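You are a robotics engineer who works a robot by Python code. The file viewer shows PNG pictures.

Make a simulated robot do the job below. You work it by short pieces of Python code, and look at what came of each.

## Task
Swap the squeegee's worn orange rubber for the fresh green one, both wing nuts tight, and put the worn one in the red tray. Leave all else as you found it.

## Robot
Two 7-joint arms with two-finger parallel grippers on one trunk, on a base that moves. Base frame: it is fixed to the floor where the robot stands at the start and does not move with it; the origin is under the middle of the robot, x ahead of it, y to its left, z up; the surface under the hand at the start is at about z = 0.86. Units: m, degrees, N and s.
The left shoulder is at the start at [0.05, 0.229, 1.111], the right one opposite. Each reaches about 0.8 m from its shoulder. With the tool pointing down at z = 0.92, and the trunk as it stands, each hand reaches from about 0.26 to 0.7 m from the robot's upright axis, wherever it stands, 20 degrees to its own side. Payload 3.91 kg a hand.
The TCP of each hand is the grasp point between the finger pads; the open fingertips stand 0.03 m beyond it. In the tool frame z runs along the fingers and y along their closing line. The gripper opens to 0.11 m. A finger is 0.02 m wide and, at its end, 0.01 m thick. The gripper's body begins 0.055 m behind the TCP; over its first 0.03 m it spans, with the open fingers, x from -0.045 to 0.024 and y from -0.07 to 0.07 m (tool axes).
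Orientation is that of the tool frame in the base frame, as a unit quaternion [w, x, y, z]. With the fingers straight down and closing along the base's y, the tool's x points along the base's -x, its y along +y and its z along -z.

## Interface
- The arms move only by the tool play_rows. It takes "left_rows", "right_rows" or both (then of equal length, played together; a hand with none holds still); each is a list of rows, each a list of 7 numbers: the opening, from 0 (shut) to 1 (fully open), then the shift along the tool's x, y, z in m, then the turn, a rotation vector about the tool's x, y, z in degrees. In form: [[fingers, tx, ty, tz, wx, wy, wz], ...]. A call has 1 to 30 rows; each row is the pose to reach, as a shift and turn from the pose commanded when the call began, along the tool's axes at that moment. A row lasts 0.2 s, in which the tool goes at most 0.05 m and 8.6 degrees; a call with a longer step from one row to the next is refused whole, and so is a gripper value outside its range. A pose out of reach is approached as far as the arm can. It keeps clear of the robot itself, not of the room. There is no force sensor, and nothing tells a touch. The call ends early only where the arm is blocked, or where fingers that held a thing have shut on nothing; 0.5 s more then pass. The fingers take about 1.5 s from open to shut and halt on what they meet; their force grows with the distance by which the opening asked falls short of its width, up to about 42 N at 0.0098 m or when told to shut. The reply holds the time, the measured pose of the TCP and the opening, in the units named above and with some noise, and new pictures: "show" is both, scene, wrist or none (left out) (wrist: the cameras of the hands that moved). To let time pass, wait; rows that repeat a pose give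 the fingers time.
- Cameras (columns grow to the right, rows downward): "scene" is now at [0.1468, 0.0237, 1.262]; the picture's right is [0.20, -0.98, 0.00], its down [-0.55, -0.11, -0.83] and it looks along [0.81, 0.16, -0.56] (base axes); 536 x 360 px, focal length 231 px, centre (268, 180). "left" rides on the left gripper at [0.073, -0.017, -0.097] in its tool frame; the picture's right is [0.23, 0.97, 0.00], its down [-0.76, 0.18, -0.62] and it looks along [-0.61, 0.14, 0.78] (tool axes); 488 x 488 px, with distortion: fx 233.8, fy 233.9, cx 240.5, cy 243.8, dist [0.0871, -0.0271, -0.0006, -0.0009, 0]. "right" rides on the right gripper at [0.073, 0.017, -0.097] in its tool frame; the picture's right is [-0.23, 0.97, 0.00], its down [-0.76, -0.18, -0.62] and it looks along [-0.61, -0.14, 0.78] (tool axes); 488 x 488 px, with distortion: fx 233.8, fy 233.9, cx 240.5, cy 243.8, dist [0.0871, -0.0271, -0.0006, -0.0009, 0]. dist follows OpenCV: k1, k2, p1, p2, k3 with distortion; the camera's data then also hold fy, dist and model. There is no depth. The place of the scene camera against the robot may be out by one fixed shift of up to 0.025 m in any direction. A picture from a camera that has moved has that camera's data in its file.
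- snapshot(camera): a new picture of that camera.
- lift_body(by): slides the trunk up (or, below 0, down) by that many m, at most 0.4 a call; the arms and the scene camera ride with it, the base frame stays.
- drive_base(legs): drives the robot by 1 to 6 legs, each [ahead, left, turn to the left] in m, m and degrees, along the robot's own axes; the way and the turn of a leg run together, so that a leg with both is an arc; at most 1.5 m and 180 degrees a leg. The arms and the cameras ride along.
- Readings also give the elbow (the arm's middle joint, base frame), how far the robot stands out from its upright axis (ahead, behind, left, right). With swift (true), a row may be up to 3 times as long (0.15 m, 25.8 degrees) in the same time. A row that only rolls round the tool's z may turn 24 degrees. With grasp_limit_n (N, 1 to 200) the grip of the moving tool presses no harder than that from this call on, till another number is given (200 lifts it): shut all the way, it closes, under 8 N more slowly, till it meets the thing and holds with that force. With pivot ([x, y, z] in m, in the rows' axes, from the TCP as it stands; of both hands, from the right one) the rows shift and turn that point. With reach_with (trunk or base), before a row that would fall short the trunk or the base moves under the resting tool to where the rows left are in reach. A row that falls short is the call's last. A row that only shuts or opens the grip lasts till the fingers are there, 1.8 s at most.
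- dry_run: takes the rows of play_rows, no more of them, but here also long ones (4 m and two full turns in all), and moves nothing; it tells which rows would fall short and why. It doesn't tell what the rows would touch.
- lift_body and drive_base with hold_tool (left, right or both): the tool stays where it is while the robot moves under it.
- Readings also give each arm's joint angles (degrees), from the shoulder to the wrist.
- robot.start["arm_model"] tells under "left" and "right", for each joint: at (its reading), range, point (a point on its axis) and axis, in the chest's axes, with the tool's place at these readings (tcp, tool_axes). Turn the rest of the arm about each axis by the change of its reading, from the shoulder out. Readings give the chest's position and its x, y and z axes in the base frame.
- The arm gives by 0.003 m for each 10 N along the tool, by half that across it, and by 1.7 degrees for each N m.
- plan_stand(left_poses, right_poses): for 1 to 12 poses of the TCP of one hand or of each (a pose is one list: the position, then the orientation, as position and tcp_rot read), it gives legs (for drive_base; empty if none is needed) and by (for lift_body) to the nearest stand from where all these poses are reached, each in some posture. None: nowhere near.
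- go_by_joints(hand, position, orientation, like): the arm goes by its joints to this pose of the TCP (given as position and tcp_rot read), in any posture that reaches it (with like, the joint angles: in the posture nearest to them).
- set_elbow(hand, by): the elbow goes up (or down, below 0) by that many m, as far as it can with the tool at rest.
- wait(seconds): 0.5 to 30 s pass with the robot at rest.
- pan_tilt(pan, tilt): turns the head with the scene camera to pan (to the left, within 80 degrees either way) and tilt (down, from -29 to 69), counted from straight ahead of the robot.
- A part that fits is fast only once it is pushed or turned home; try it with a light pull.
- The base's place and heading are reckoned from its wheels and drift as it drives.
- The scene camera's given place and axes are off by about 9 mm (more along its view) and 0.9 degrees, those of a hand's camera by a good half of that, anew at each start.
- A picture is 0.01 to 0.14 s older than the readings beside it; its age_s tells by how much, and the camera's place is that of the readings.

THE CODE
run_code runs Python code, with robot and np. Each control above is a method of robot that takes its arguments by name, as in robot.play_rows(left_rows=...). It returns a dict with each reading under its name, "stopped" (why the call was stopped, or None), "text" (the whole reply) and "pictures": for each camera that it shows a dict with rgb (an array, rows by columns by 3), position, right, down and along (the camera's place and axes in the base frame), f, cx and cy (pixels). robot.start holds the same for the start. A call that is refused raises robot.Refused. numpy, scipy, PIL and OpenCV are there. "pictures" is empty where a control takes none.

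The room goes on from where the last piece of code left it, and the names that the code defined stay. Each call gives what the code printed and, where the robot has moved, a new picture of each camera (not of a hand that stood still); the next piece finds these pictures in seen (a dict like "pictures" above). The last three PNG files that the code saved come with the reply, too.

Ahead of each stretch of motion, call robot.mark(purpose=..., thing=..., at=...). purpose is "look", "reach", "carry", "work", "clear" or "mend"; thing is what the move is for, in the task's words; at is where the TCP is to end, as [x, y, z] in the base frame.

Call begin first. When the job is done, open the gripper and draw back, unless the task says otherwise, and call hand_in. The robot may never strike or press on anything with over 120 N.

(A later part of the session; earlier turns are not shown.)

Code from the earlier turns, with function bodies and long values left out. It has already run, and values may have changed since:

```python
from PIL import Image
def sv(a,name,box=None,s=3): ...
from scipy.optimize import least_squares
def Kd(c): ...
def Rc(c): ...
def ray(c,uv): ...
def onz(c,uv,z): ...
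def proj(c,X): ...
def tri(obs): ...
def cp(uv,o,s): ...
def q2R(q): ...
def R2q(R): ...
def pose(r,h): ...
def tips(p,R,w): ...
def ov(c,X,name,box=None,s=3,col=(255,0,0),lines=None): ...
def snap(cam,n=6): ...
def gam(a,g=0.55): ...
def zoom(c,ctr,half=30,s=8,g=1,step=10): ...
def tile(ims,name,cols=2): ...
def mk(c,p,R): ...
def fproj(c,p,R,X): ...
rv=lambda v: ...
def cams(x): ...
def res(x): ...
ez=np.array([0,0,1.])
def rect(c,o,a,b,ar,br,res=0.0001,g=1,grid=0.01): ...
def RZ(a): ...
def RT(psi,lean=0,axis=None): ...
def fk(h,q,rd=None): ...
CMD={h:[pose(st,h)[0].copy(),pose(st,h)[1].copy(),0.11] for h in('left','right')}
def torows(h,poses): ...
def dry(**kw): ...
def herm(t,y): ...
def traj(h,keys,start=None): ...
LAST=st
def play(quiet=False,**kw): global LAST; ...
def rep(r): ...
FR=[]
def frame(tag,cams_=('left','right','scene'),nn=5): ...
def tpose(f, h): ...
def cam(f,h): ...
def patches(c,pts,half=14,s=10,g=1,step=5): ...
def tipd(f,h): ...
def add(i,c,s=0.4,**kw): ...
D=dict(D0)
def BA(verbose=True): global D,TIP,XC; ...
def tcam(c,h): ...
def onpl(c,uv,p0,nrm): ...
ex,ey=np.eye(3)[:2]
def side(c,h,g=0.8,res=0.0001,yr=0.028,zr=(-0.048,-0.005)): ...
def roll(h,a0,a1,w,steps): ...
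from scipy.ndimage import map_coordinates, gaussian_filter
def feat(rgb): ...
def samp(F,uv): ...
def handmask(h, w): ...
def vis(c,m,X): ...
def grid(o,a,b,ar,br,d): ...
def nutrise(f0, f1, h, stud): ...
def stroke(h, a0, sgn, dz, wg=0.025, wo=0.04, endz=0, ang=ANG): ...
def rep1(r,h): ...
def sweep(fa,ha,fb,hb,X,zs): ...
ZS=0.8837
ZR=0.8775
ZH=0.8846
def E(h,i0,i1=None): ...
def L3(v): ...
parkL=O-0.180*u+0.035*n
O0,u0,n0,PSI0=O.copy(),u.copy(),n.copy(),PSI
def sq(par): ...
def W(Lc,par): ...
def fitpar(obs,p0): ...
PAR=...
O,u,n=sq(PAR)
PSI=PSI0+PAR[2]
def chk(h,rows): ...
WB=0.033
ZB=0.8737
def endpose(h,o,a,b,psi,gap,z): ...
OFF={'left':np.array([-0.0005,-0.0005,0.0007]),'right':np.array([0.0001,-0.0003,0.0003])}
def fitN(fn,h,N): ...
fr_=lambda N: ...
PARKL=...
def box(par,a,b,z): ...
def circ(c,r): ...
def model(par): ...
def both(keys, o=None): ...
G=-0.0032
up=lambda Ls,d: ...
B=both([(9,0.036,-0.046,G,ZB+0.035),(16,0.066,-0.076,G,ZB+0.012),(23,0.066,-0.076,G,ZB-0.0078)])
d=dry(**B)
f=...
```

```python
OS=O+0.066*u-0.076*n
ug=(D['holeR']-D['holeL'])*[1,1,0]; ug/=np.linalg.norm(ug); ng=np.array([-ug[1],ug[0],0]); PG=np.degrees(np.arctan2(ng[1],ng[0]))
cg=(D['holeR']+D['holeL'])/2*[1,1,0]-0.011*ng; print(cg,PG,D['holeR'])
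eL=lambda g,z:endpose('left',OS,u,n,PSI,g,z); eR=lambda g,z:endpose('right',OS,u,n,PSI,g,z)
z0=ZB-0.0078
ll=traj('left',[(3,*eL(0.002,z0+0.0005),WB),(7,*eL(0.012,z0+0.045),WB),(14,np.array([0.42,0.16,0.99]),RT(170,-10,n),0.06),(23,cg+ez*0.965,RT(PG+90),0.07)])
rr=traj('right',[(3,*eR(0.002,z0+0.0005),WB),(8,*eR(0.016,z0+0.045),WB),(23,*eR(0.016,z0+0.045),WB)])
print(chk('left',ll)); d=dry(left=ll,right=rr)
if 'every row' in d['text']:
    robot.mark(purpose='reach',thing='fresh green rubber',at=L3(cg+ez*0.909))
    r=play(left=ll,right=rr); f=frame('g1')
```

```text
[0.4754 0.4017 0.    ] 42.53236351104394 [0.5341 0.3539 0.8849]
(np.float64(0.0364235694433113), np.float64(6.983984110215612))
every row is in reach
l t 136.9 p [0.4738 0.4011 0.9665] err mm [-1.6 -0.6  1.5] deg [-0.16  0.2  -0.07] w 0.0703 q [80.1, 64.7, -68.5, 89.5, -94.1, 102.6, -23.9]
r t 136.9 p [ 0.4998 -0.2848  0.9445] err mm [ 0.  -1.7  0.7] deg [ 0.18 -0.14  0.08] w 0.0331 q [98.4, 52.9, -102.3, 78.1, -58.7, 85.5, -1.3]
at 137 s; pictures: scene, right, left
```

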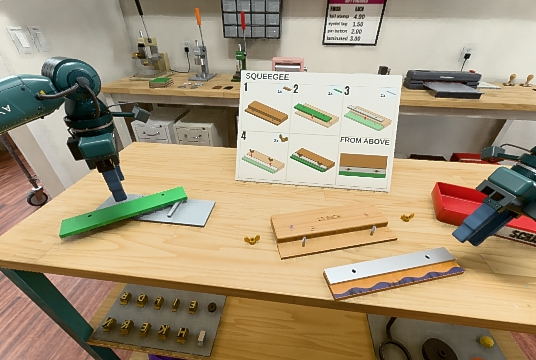

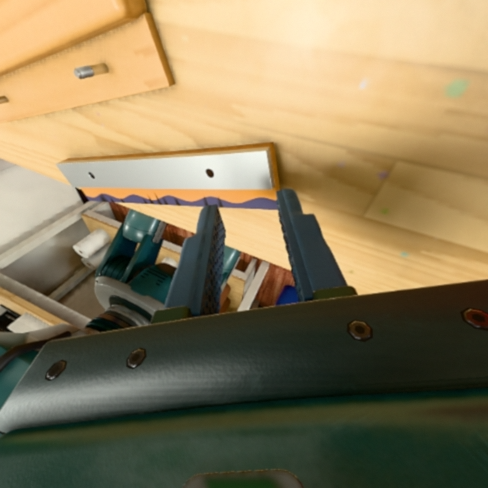

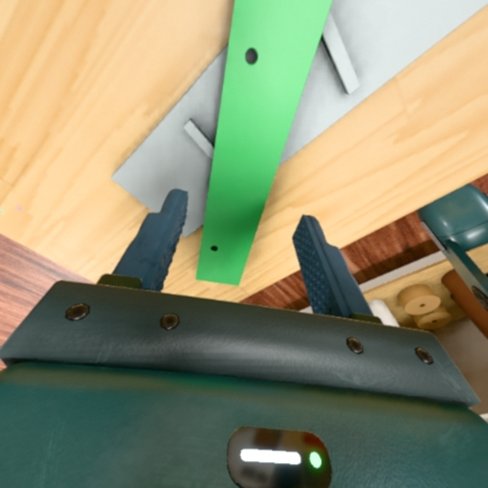

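```python
IG=len(FR)-1
pts={k:D[k] for k in('holeR','holeL','gLB','plLB','rib')}
tile(patches(cam(f,'left'),pts)+patches(cam(FR[0],'left'),pts)+patches(cam(FR[0],'scene'),pts),'a.png',5)
Image.fromarray(rect(cam(f,'left'),cg+ez*0.885,ug,ng,(-0.135,0.135),(-0.05,0.05),res=0.0002)).save('b.png')
```

```text
at 137 s; pictures: a.png, b.png
```

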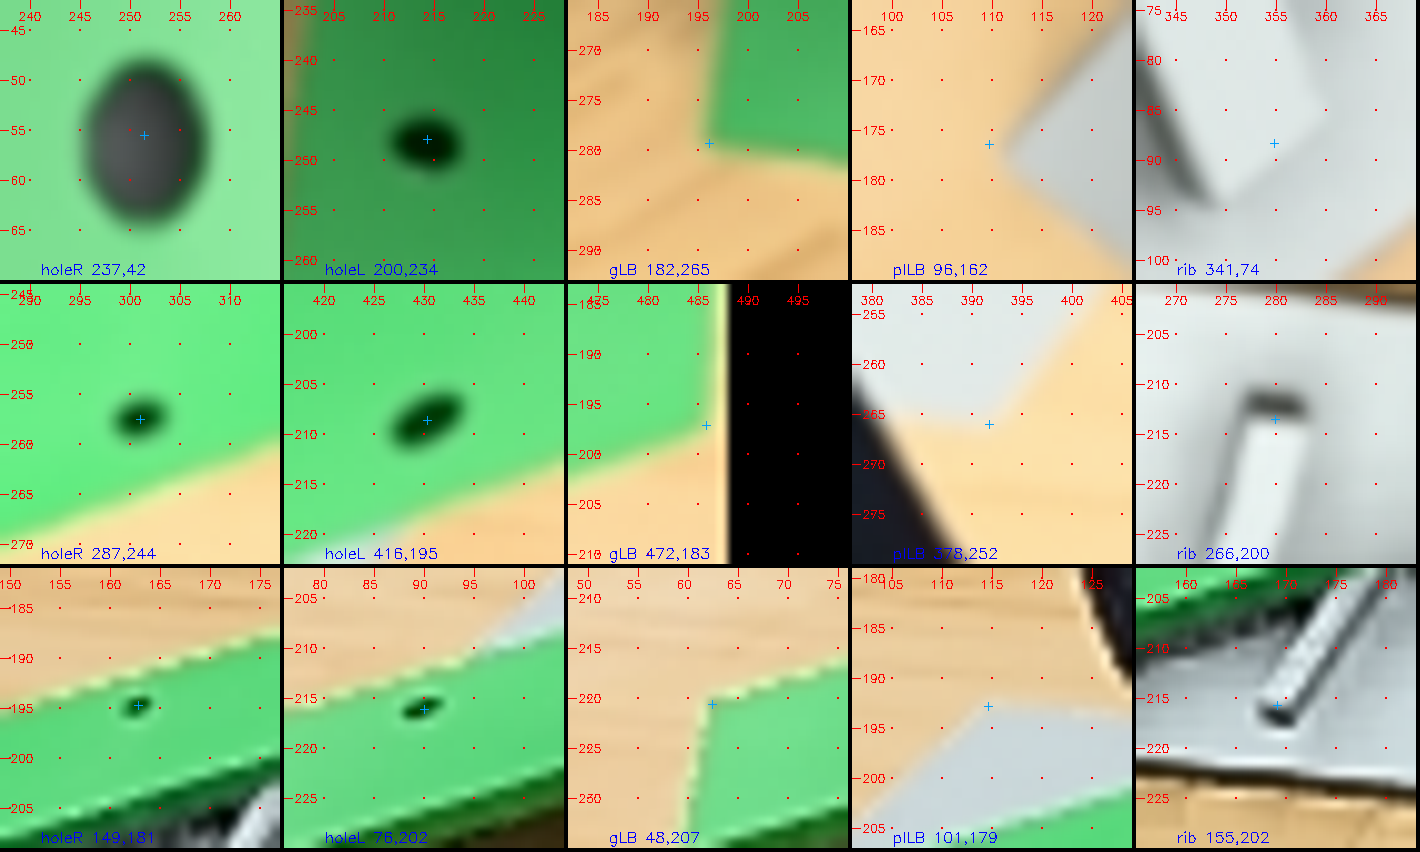

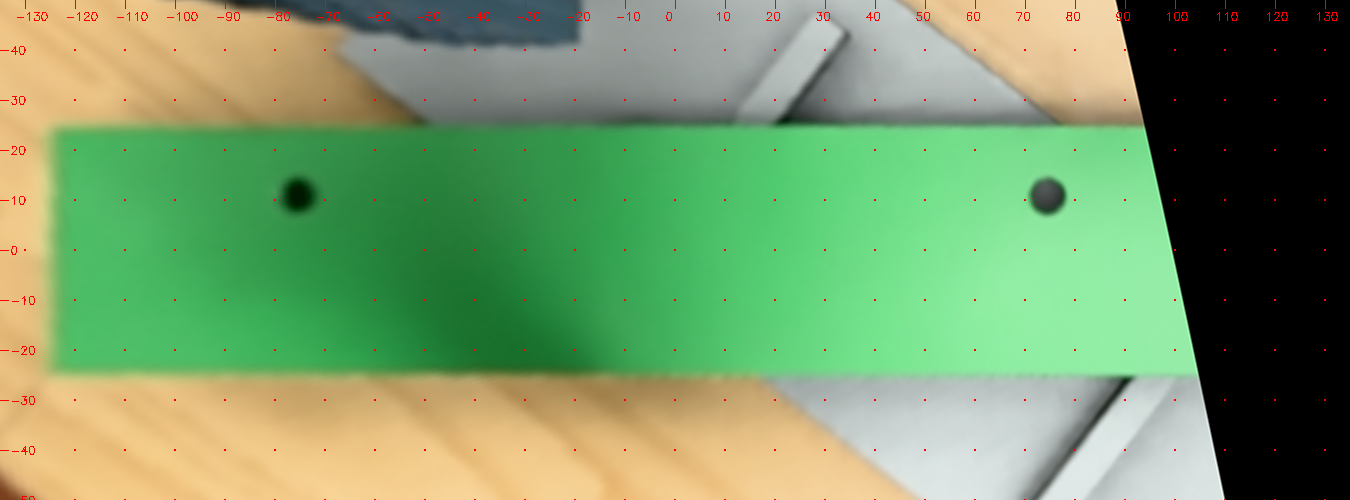

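```python
OFF['left']=np.array([-0.0006,-0.0004,0.0009])
pg=cg-0.0005*ug+ez*0.9092-OFF['left']; Rg=RT(PG+90)
ll=traj('left',[(8,pg,Rg,0.060)])+[(pg,Rg,0.060),(pg,Rg,0.053),(pg,Rg,0.040)]
r=play(left=ll); f=frame('g2')
def top(c,h,z,xr=(-0.09,0.095),yr=(-0.045,0.045),res=0.00015,g=1,grid=0.005): return rect(tcam(c,h),ez*z,ex,-ey,xr,yr,res=res,g=g,grid=grid)
print(tpose(f,'left')[0])
Image.fromarray(top(f['left'],'left',0.0242)).save('b.png')
```

```text
l t 139.5 p [0.4763 0.4014 0.9088] err mm [ 0.7 -1.   0.5] deg [-0.1   0.05 -0.07] w 0.049 q [73.8, 65.0, -70.4, 89.8, -96.6, 94.7, -24.2]
r t 139.5 p [ 0.4998 -0.2848  0.9444] err mm [ 0.  -1.7  0.6] deg [ 0.18 -0.14  0.08] w 0.0331 q [98.4, 52.9, -102.3, 78.1, -58.7, 85.5, -1.3]
[0.4761 0.4016 0.909 ]
at 140 s; pictures: scene, left, b.png
```

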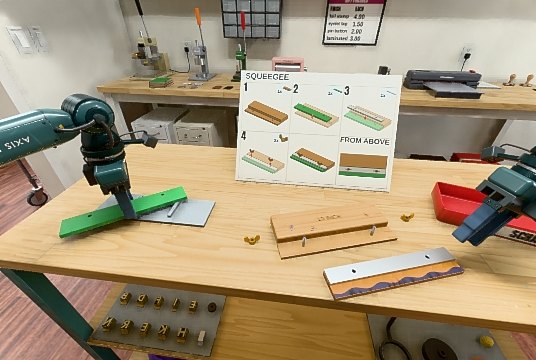

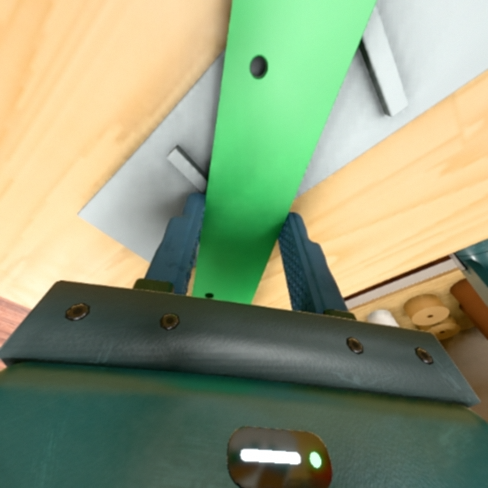

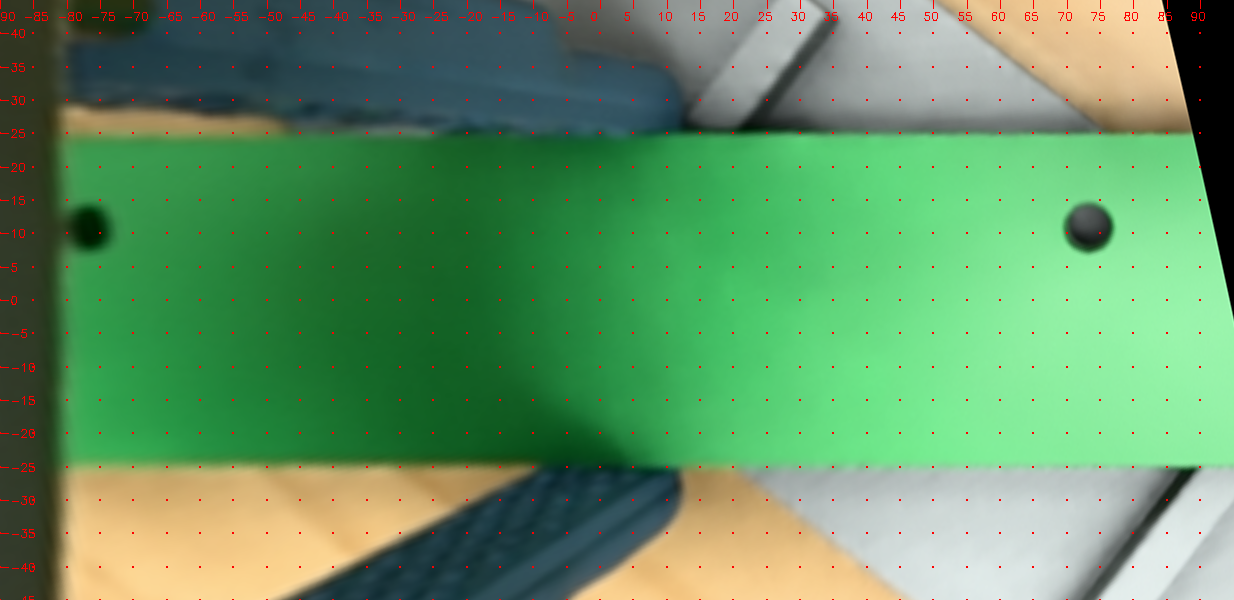

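```python
GL=grid(ez*ZH,ex,ey,(-.118,.118),(.022,.076),.0007)
def reftex(lst):
    A=np.zeros((len(GL),3));Wt=np.zeros(len(GL))
    for f,h,par in lst:
        c=cam(f,h); X=W(GL,par); ok=vis(c,handmask(h,f['rd'][h+'_grip_width']),X)
        w=ok/np.linalg.norm(X-c['position'],axis=1)**6; A+=np.log(samp(c['rgb'].astype(float),proj(c,X))+8)*w[:,None]; Wt+=w
    return A/np.maximum(Wt,1e-9)[:,None],Wt>0
SH=(len(np.arange(.022,.076,.0007)),len(np.arange(-.118,.118,.0007)))
def bp(A,ok):
    A=A.reshape(*SH,3); m=ok.reshape(SH).astype(float)
    gf=lambda s:np.stack([gaussian_filter(A[...,k]*m,s)/np.maximum(gaussian_filter(m,s),1e-3) for k in range(3)],-1)
    return (gf(1.0)-gf(5)).reshape(-1,3)
A_,ok_=reftex([(FR[2],'right',np.zeros(3))]); REF=bp(A_,ok_); REFOK=ok_
def locate(f,h,p0,freez=False,verbose=True):
    c=cam(f,h); img=np.log(c['rgb'].astype(float)+8); ok=vis(c,handmask(h,f['rd'][h+'_grip_width']),W(GL,p0))&REFOK
    col=samp(c['rgb'].astype(float),proj(c,W(GL,p0))); good=(col[:,0]>col[:,1]-5).reshape(SH)
    from scipy.ndimage import binary_closing,binary_erosion
    ok&=binary_erosion(binary_closing(np.pad(good,8,mode='edge'),iterations=5),iterations=3)[8:-8,8:-8].ravel()
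    p,R=np.array(c['position']),Rc(c); Rf=bp(A_,ok)
    def cur(q): return bp(samp(img,fproj(c,p+ez*(q[3]*1e-3 if freez else 0),R,W(GL,q[:3]))),ok)
    def fn(q):
        q=q-100; a=cur(q)[ok].ravel(); b=Rf[ok].ravel(); return np.r_[a/np.linalg.norm(a)-b/np.linalg.norm(b),q[3]*0.003]
    s=min([least_squares(fn,np.r_[p0+d,0]+100,diff_step=5e-4,max_nfev=25) for d in([0,0,0],[1.5,0,0],[-1.5,0,0],[0,1.5,0],[0,-1.5,0])],key=lambda s:s.cost); q=s.x-100
    if verbose: print(f['tag'],h,q,'corr %.2f'%(1-s.cost),ok.sum())
    return q
byt={g['tag']:g for g in FR}
for t,h in(('a2','left'),('u1','right'),('pressR','left'),('pressR','right'),('l8','left'),('ends','left'),('ends','right'),('lift2','left'),('lift2','right')):
    locate(byt[t],h,np.zeros(3) if t in('a2','u1') else PAR)
pts={'L':W([-.0749,0,.8917],PAR)[0],'Lb':W([-.0749,0,.8687],PAR)[0],'R':W([.0749,0,.8917],PAR)[0],'Rb':W([.0749,0,.8687],PAR)[0]}
tile(patches(cam(byt['down'],'left'),pts,18,8)+patches(cam(byt['down'],'right'),pts,18,8)+patches(cam(byt['g1'],'right'),pts,18,8),'a.png',4)
```

```text
a2 left [0.0219 0.5867 0.5421 0.    ] corr 0.94 21434
u1 right [ 0.5002 -0.1657 -0.0789  0.    ] corr 0.96 9772
pressR left [-7.0585  1.9161  0.6606  0.    ] corr 0.93 9112
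pressR right [-5.9226  1.0003  0.667   0.    ] corr 0.97 10126
l8 left [-6.4259  0.6123  0.5293  0.    ] corr 0.95 14659
ends left [-6.1428  1.0323  0.5054  0.    ] corr 0.93 18993
ends right [-5.1474  2.1197  0.2774  0.    ] corr 0.95 21272
lift2 left [-6.5294  0.5375  0.5471  0.    ] corr 0.94 21489
lift2 right [-8.0826  1.3541  0.3165  0.    ] corr 0.95 21489
at 140 s; pictures: a.png
```

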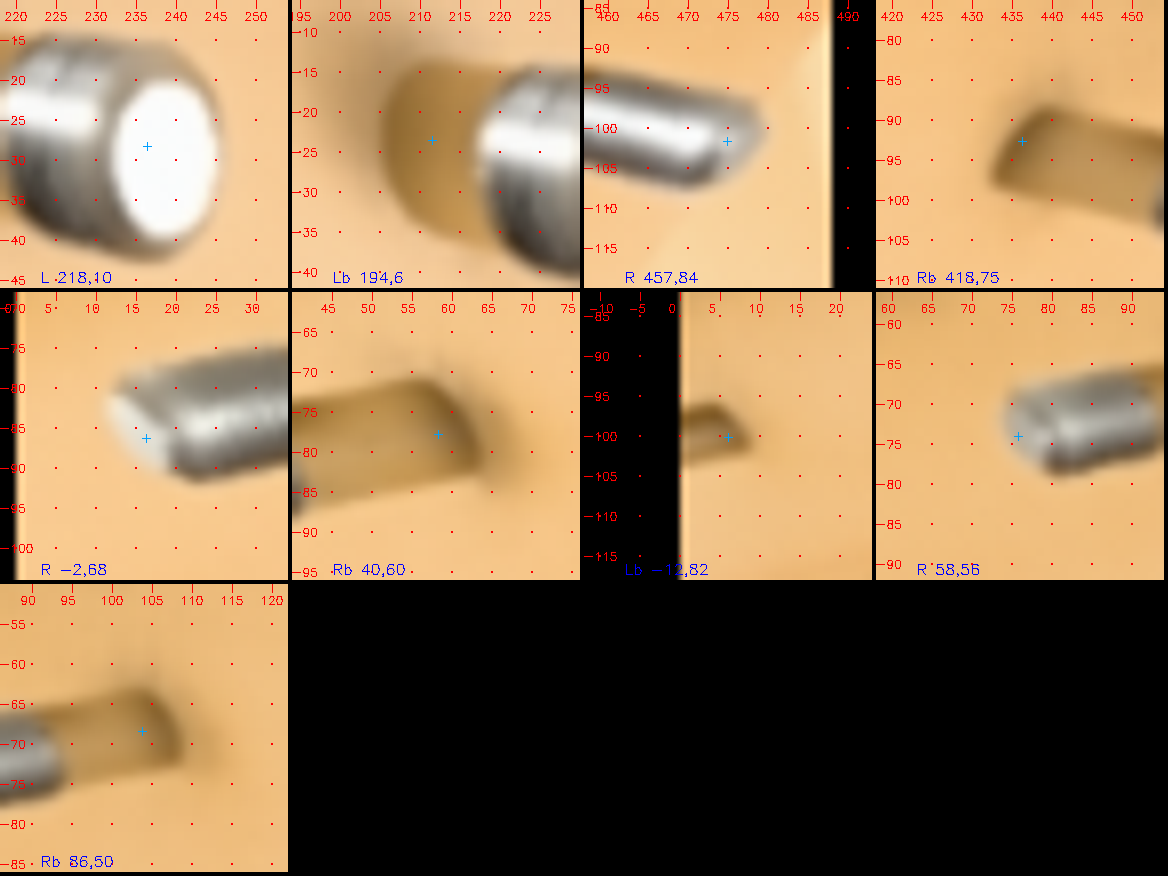

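```python
PAR=np.array([-6.5,1.1,0.62]); O,u,n=sq(PAR); PSI=PSI0+PAR[2]
HG=np.array([[0.0733,-0.0109,0.0242],[-0.0767,-0.0108,0.0242]])
Rq=RT(PSI+90); pq=O-Rq@(HG.mean(0)*[1,1,0])+ez*0.9295-OFF['left']
p,R,w=CMD['left']
ll=traj('left',[(5,p+ez*0.03,R,w),(13,(p+pq)/2*[1,1,0]+ez*0.965,RT(PSI+98),w),(21,pq+ez*0.018,Rq,w),(25,pq,Rq,w)])
print(chk('left',ll)); d=dry(left=ll)
if 'every row' in d['text']:
    robot.mark(purpose='carry',thing='fresh green rubber',at=L3(pq-ez*0.015))
    r=play(left=ll); f=frame('g3')
    Image.fromarray(top(f['left'],'left',0.0242)).save('b.png'); q=locate(f,'left',PAR,True)
    tile([zoom(f['left'],(259,67),20,12),zoom(f['right'],(75,75),40,6),zoom(f['scene'],(335,230),60,4)],'a.png',3)
```

```text
(np.float64(0.03927180987950979), np.float64(1.8154620288590861))
every row is in reach
l t 144.9 p [ 0.4847 -0.0685  0.93  ] err mm [0.1 0.9 1.4] deg [-0.13  0.22  0.11] w 0.049 q [85.9, -1.3, -82.2, 68.1, -96.6, 95.8, 2.5]
r t 144.9 p [ 0.4999 -0.2848  0.9443] err mm [ 0.1 -1.7  0.5] deg [ 0.18 -0.14  0.08] w 0.0331 q [98.5, 52.9, -102.3, 78.1, -58.7, 85.6, -1.2]
g3 left [-7.0086  1.7914  0.6289 -1.87  ] corr 0.97 11368
at 145 s; pictures: scene, left, b.png, a.png
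```

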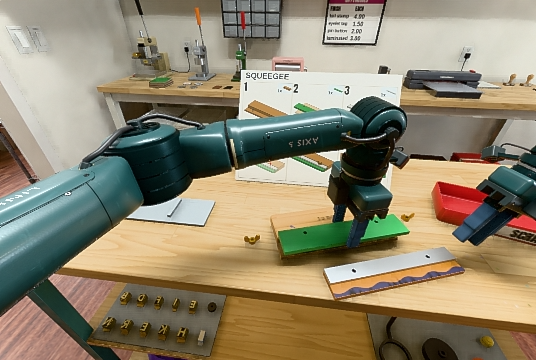

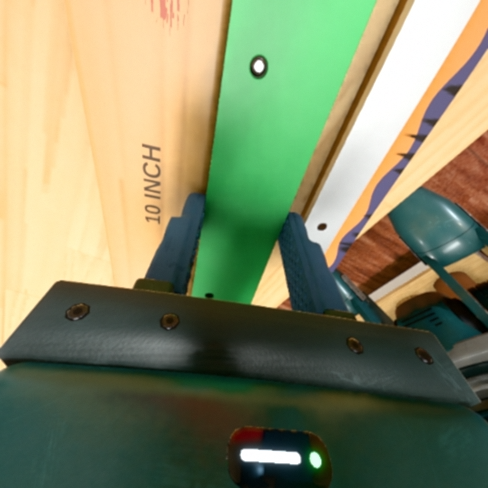

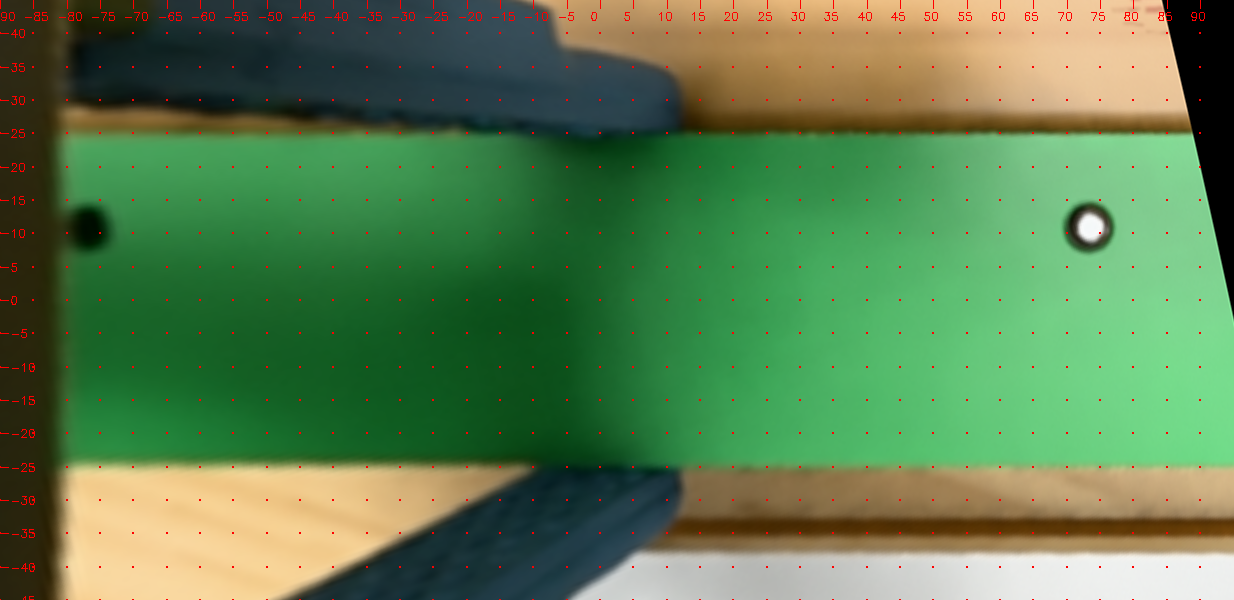

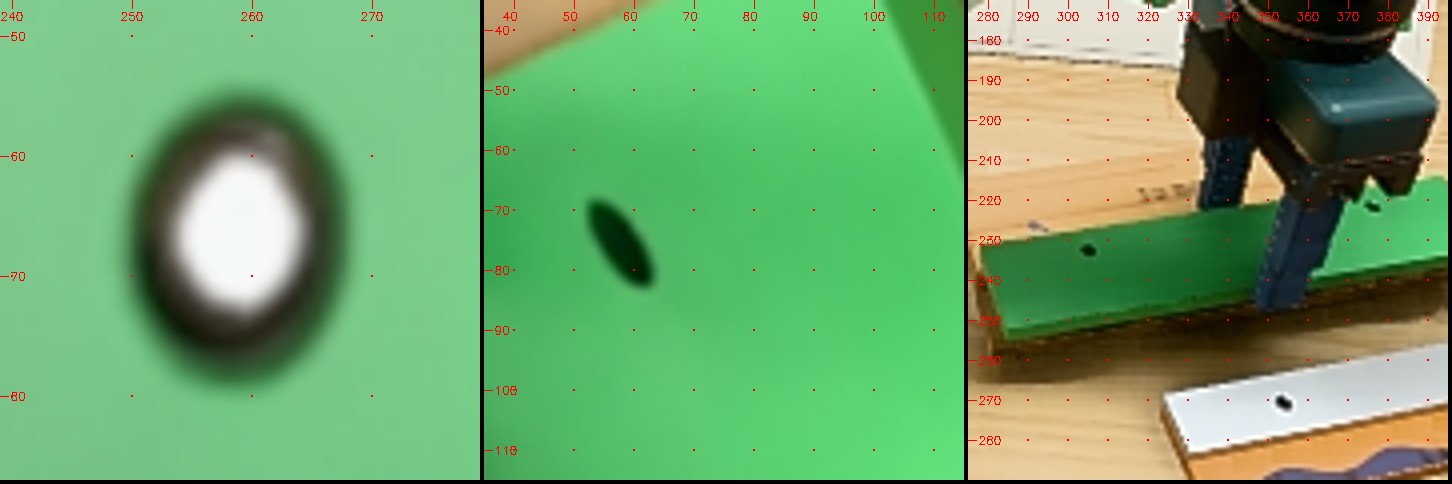

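```python
def edgeangle(c,h,z,y0,y1,xr,ch=None):
    # slope of the straight profile running along tool x, at tool depth z
    tc=tcam(c,h); xs=np.arange(*xr,0.001); ys=np.arange(y0,y1,0.0002); img=np.log(c['rgb'].astype(float)+8); m=handmask(h,LAST[h+'_grip_width']); out=[]
    for a in np.arange(-2,2.01,0.05):
        X=np.array([[x,y+np.tan(np.radians(a))*x,z] for y in ys for x in xs]); ok=vis(tc,m,X).reshape(len(ys),-1).all(0)
        V=samp(img,fproj(tc,tc['position'],Rc(tc),X)).reshape(len(ys),len(xs),3)[:,ok]
        g=np.diff(V,axis=0); g/=np.sqrt((g**2).sum((0,2),keepdims=True)); gm=(g.mean(1)**2).sum(1); out.append((gm.sum(),a,ys[np.argmax(gm)]*1000,ok.sum()))
    return np.round(max(out),2)
zt=tpose(f,'left')[0][2]; print(zt)
print('handle back',edgeangle(f['left'],'left',zt-ZH,-0.100,-0.084,(-0.06,0.075)))
print('handle grain',edgeangle(f['left'],'left',zt-ZH,-0.084,-0.055,(-0.06,0.075)))
print('green front',edgeangle(f['left'],'left',0.0242,0.021,0.028,(-0.075,0.085)))
Image.fromarray(top(f['left'],'left',zt-ZH,(-0.11,0.095),(0.0,0.11),grid=0.01)).save('b.png')
sv(f['right']['rgb'],'a.png',(0,0,300,240),4)
```

```text
0.9305098344251371
handle back [  0.74   0.15 -94.2  132.  ]
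handle grain [  0.24   2.   -58.    87.  ]
green front [ 0.66  0.4  24.2  89.  ]
at 145 s; pictures: b.png, a.png
```

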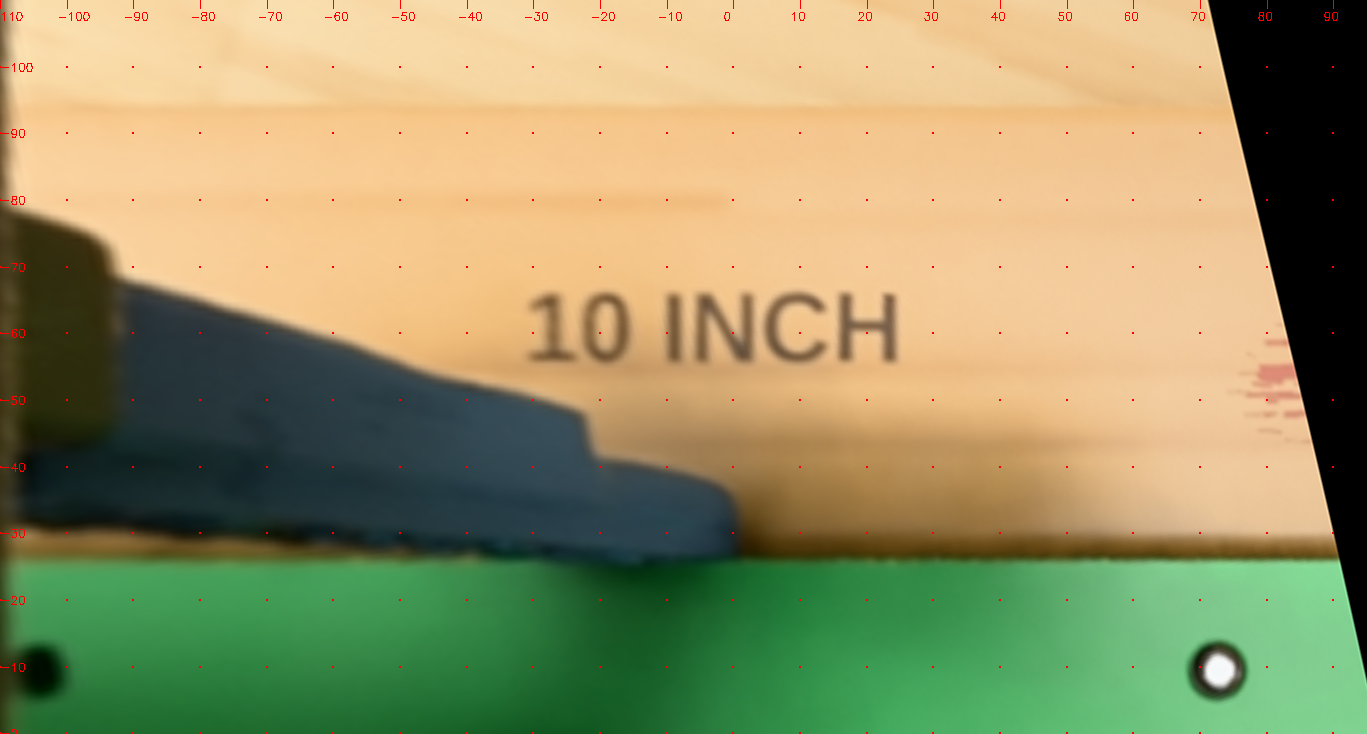

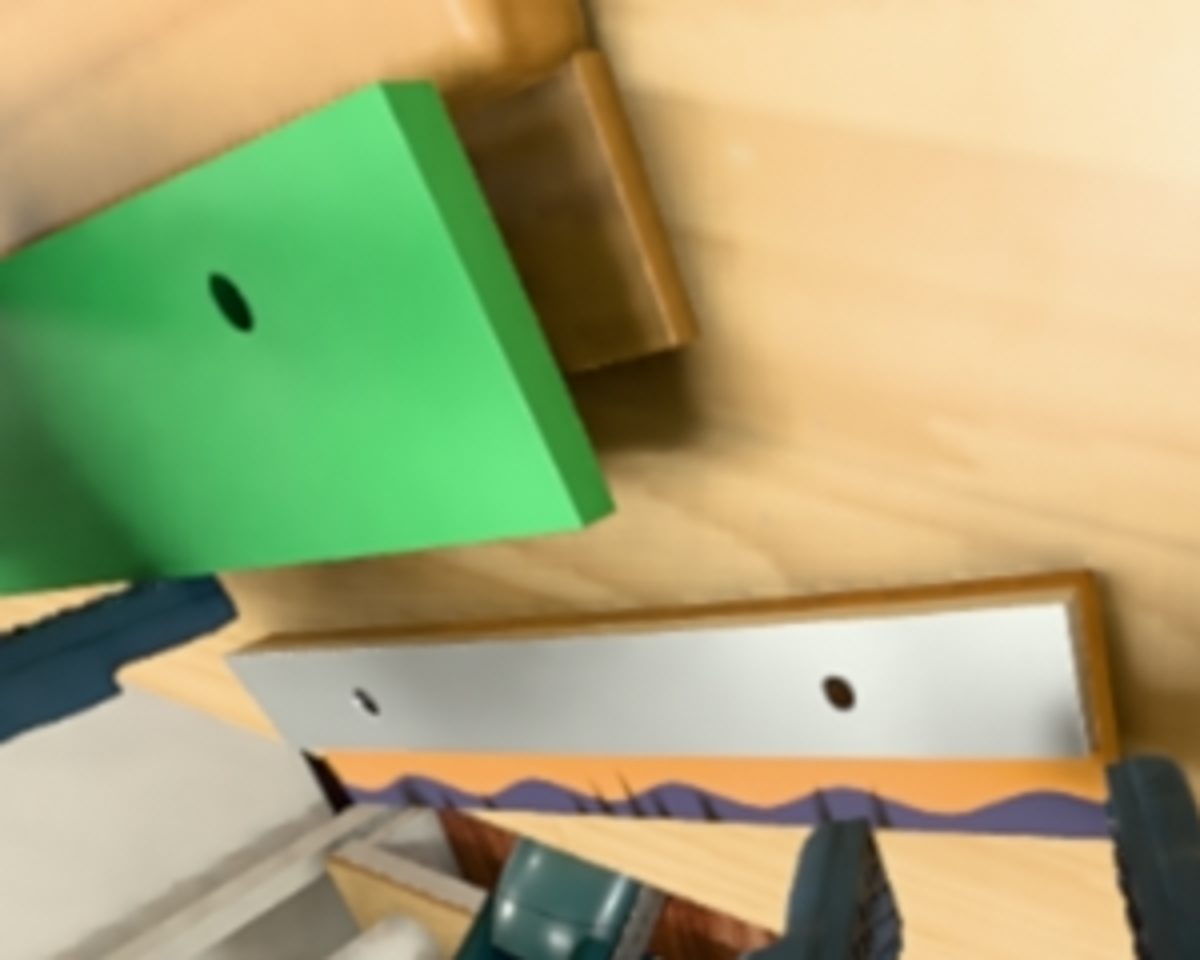

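```python
p,R,w=CMD['left']; p1=p+R@np.array([-0.0002,0.00065,0])
r=play(left=traj('left',[(2,p1-ez*0.002,R,w),(7,p1-ez*0.009,R,w)])); f=frame('g4')
Image.fromarray(top(f['left'],'left',0.0242)).save('b.png'); q=locate(f,'left',PAR,True); print(tpose(f,'left')[0])
tile([zoom(f['left'],(259,67),20,12),zoom(f['right'],(100,80),80,3),zoom(f['scene'],(335,230),60,4)],'a.png',3)
```

```text
l t 146.6 p [ 0.4839 -0.0698  0.9202] err mm [-0.  -0.4  0.6] deg [-0.03  0.16  0.01] w 0.049 q [85.1, -1.3, -82.7, 68.2, -97.1, 95.0, 2.6]
r t 146.6 p [ 0.4999 -0.2848  0.9443] err mm [ 0.1 -1.7  0.5] deg [ 0.18 -0.14  0.08] w 0.0331 q [98.5, 52.9, -102.3, 78.1, -58.7, 85.6, -1.2]
g4 left [-7.0097  1.9573  0.6042  0.408 ] corr 0.97 11068
[ 0.4844 -0.0693  0.9198]
at 147 s; pictures: scene, left, b.png, a.png
```

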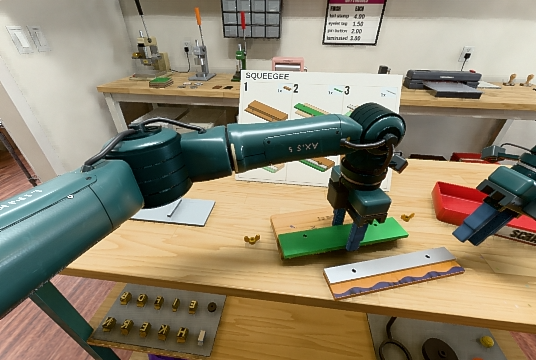

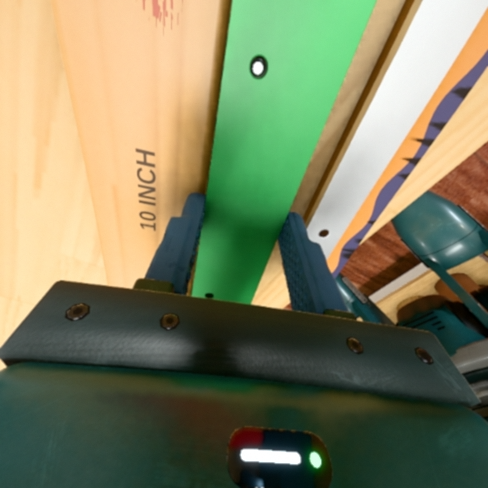

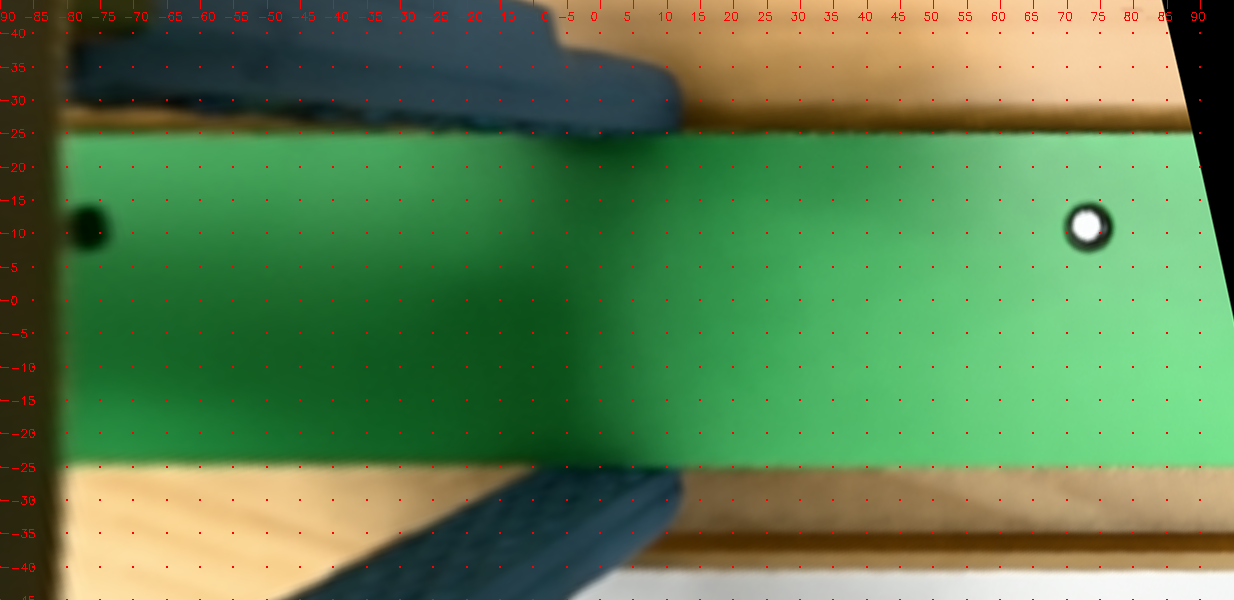

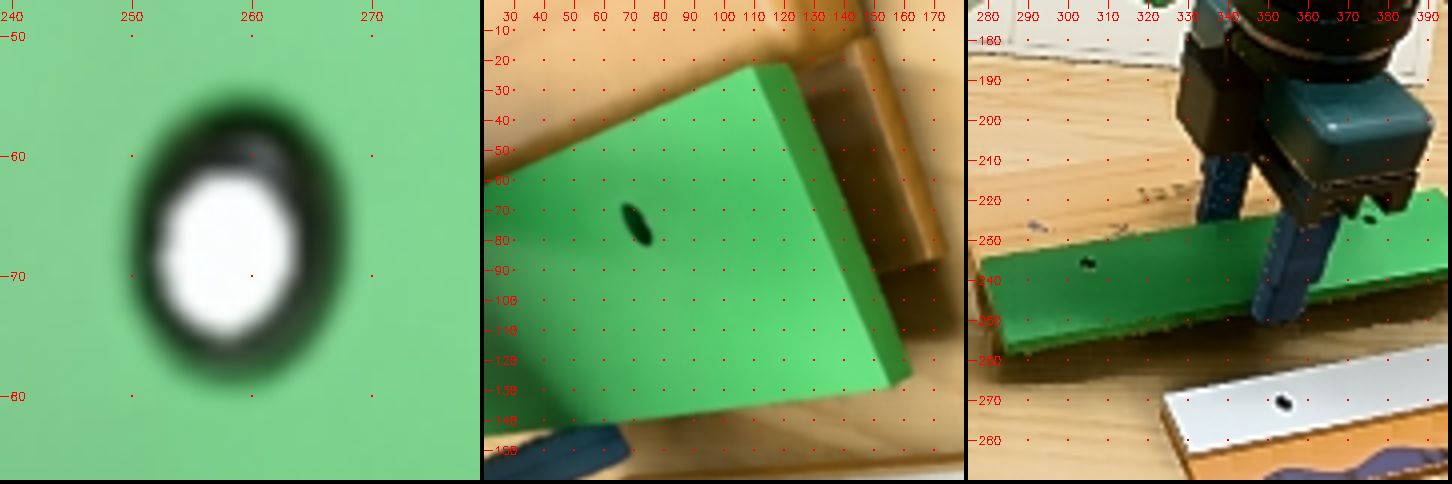

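```python
p,R,w=CMD['left']; p1=p*[1,1,0]+ez*0.9128+R@np.array([-0.0002,0,0])
r=play(left=traj('left',[(5,p1,R,w)])); f=frame('g5',('left',))
a=top(f['left'],'left',0.0242,yr=(-0.03,0.03))
r=play(left=[(p1,R,0.047),(p1,R,0.0505),(p1,R,0.056)]); f=frame('g6')
zt=tpose(f,'left')[0][2]; print(zt); q=locate(f,'left',PAR,True)
tile([a,top(f['left'],'left',zt-ZR,yr=(-0.03,0.03))],'b.png',1)
tile([zoom(f['right'],(100,80),80,4),zoom(f['scene'],(335,230),64,5)],'a.png',2)
```

```text
l t 147.7 p [ 0.4842 -0.0706  0.9148] err mm [ 0.4 -1.3  2. ] deg [-0.03  0.16  0.01] w 0.049 q [84.6, -1.3, -83.1, 68.3, -97.4, 94.5, 2.6]
r t 147.7 p [ 0.4997 -0.2848  0.9445] err mm [-0.1 -1.7  0.7] deg [ 0.18 -0.14  0.08] w 0.0331 q [98.5, 52.9, -102.3, 78.1, -58.7, 85.6, -1.2]
l t 148.7 p [ 0.4865 -0.0699  0.9125] err mm [ 2.7 -0.6 -0.3] deg [-0.03 -0.25  0.01] w 0.0565 q [84.7, -1.1, -83.3, 68.6, -97.7, 94.3, 2.7]
r t 148.7 p [ 0.4998 -0.2847  0.9444] err mm [ 0.  -1.6  0.6] deg [ 0.18 -0.14  0.08] w 0.0331 q [98.5, 52.9, -102.3, 78.1, -58.7, 85.6, -1.3]
0.9134162910755905
g6 left [-6.5305  1.9898  0.6595  0.8243] corr 0.97 9958
at 149 s; pictures: scene, left, b.png, a.png
```

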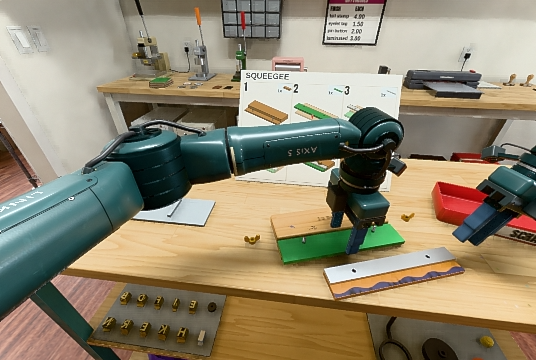

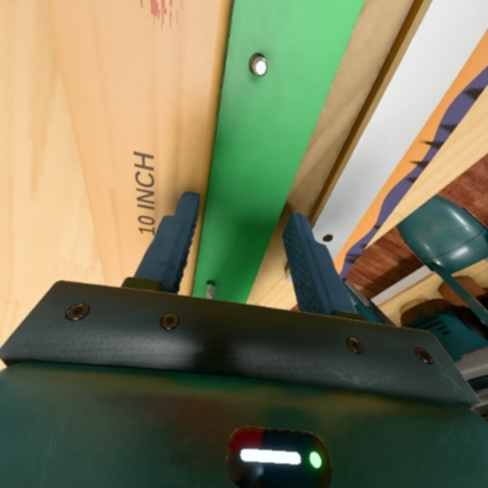

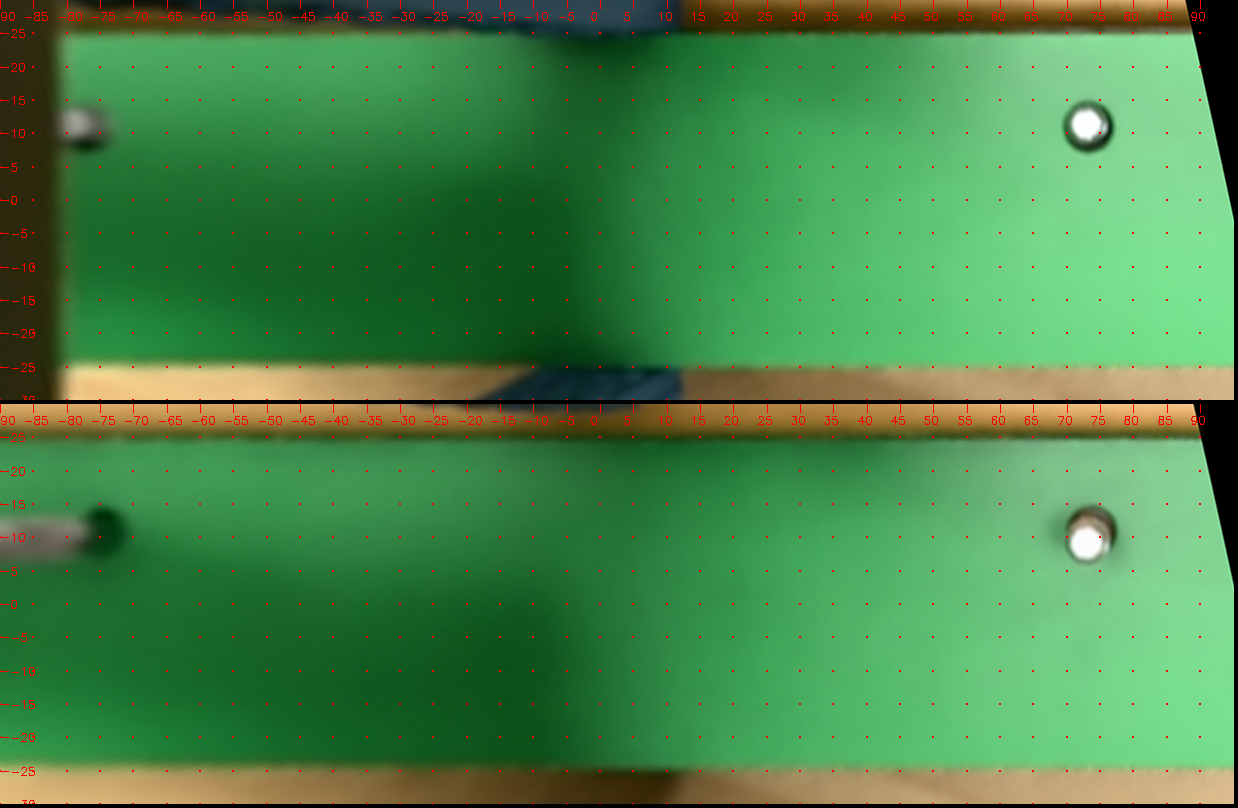

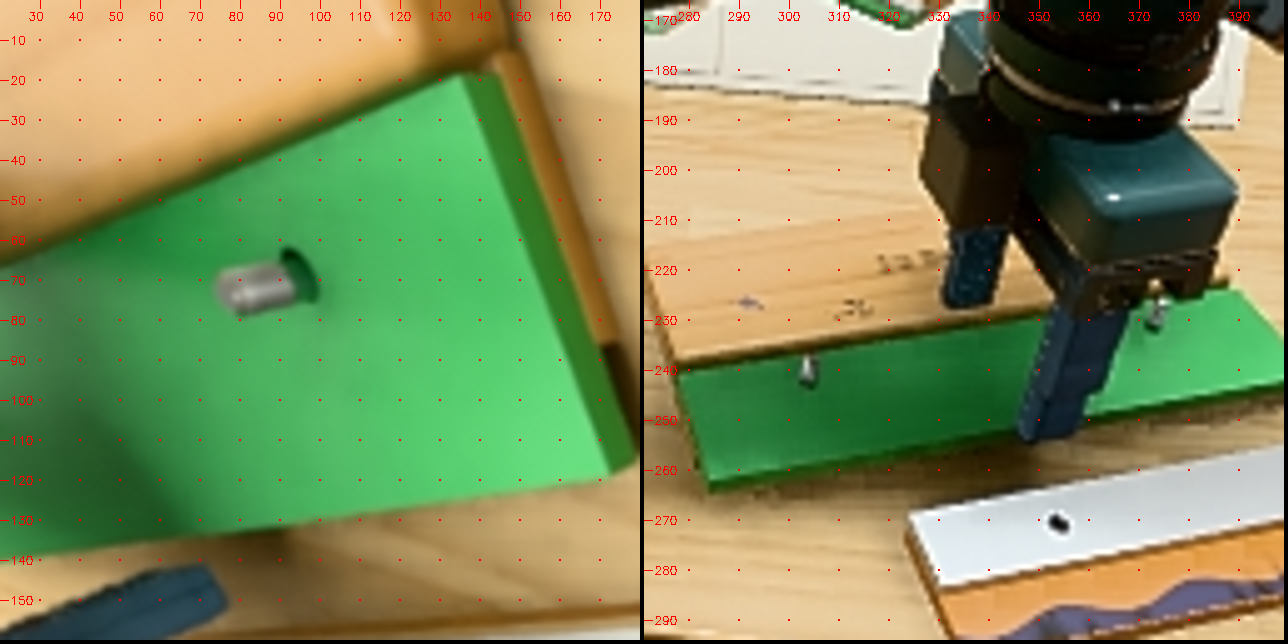

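```python
p,R,w=CMD['left']; pr,Rr,wr=CMD['right']
hl=parkL-0.035*u+ez*0.955
Rs=RT(PSI-90)
ll=traj('left',[(4,p+ez*0.03,R,w),(19,hl,PARKL[1],0.044),(21,hl,PARKL[1],0.044)])
rr=traj('right',[(4,pr,Rr,wr),(21,OS+ez*0.935,Rs,0.044)])
print(chk('left',ll),chk('right',rr)); d=dry(left=ll,right=rr)
if 'every row' in d['text'] and max(chk('left',ll)[1],chk('right',rr)[1])<8.6:
    robot.mark(purpose='reach',thing='clamp strip',at=L3(OS+ez*0.90))
    r=play(left=ll,right=rr); f=frame('s1')
    zt=tpose(f,'right')[0][2]; print(zt)
    Image.fromarray(top(f['right'],'right',zt-(ZS-0.008),xr=(-0.11,0.095))).save('b.png')
```

```text
(np.float64(0.021424025410444022), np.float64(8.994751057555165)) (np.float64(0.011761431035654692), np.float64(7.8903994105527255))
every row is in reach
at 149 s; pictures: scene
```

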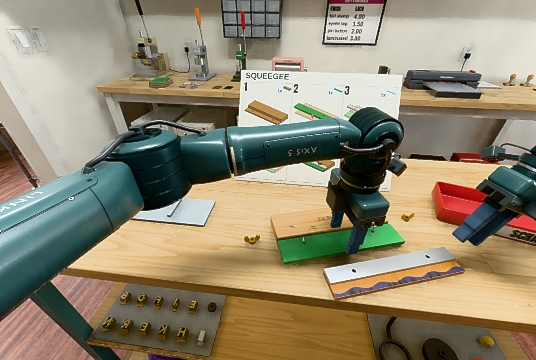

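```python
ll=traj('left',[(4,p+ez*0.03,R,w),(21,hl,PARKL[1],0.044)])
robot.mark(purpose='reach',thing='clamp strip',at=L3(OS+ez*0.90))
r=play(left=ll,right=rr); f=frame('s1')
zt=tpose(f,'right')[0][2]; print(zt)
Image.fromarray(top(f['right'],'right',zt-(ZS-0.008),xr=(-0.11,0.095))).save('b.png')
```

```text
l t 153.5 p [0.443  0.1395 0.9544] err mm [ 0.1 -1.7 -0.6] deg [ 0.25 -0.07  0.01] w 0.0443 q [83.4, 37.4, -75.6, 104.7, -92.6, 101.5, 90.0]
r t 153.5 p [ 0.451  -0.1548  0.936 ] err mm [ 1.  -0.2  1. ] deg [ 0.06  0.1  -0.15] w 0.045 q [100.4, 39.7, -100.7, 103.8, -83.1, 84.3, -50.5]
0.9360087533170008
at 154 s; pictures: scene, right, left, b.png
```

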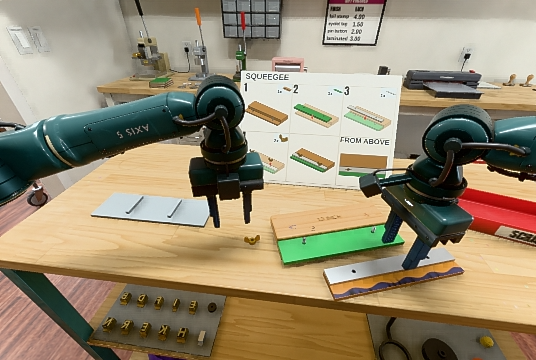

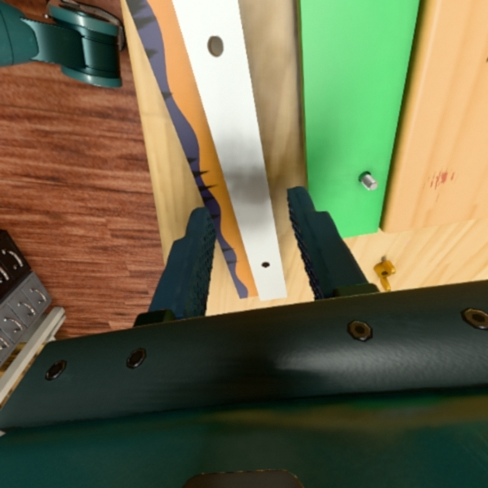

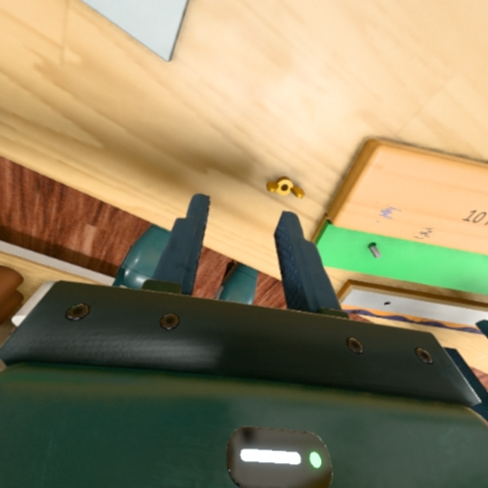

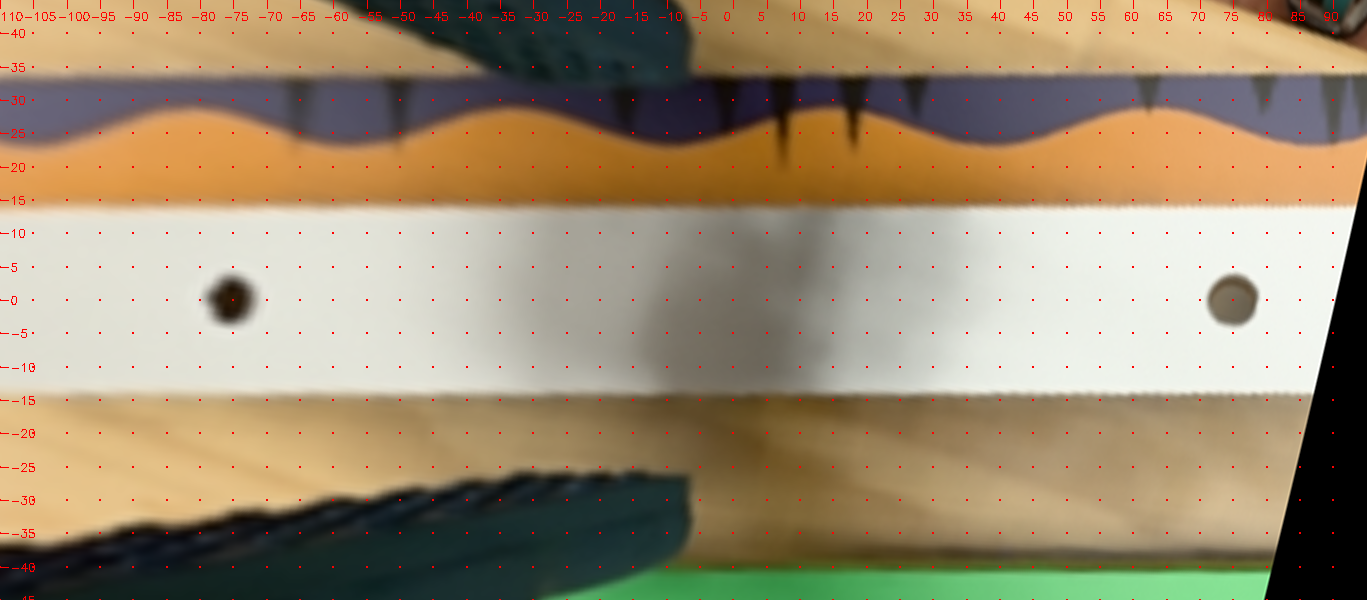

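```python
p,R,w=CMD['right']; ps=p*[1,1,0]+ez*0.8997
r=play(right=traj('right',[(7,ps,R,0.038)])+[(ps,R,0.038),(ps,R,0.031),(ps,R,0.018)]); f=frame('s2')
zt=tpose(f,'right')[0][2]; print(zt)
Image.fromarray(top(f['right'],'right',0.0246,xr=(-0.095,0.095),yr=(-0.04,0.025))).save('b.png')
```

```text
l t 156.1 p [0.4431 0.1395 0.9544] err mm [ 0.2 -1.7 -0.6] deg [ 0.25 -0.07  0.01] w 0.0443 q [83.4, 37.4, -75.6, 104.7, -92.6, 101.5, 90.0]
r t 156.1 p [ 0.4502 -0.1564  0.8989] err mm [ 0.2 -1.8 -0.8] deg [ 0.06  0.1  -0.15] w 0.0271 q [96.7, 39.7, -102.5, 103.9, -86.9, 80.9, -50.0]
0.8999238450730223
at 156 s; pictures: scene, right, b.png
```

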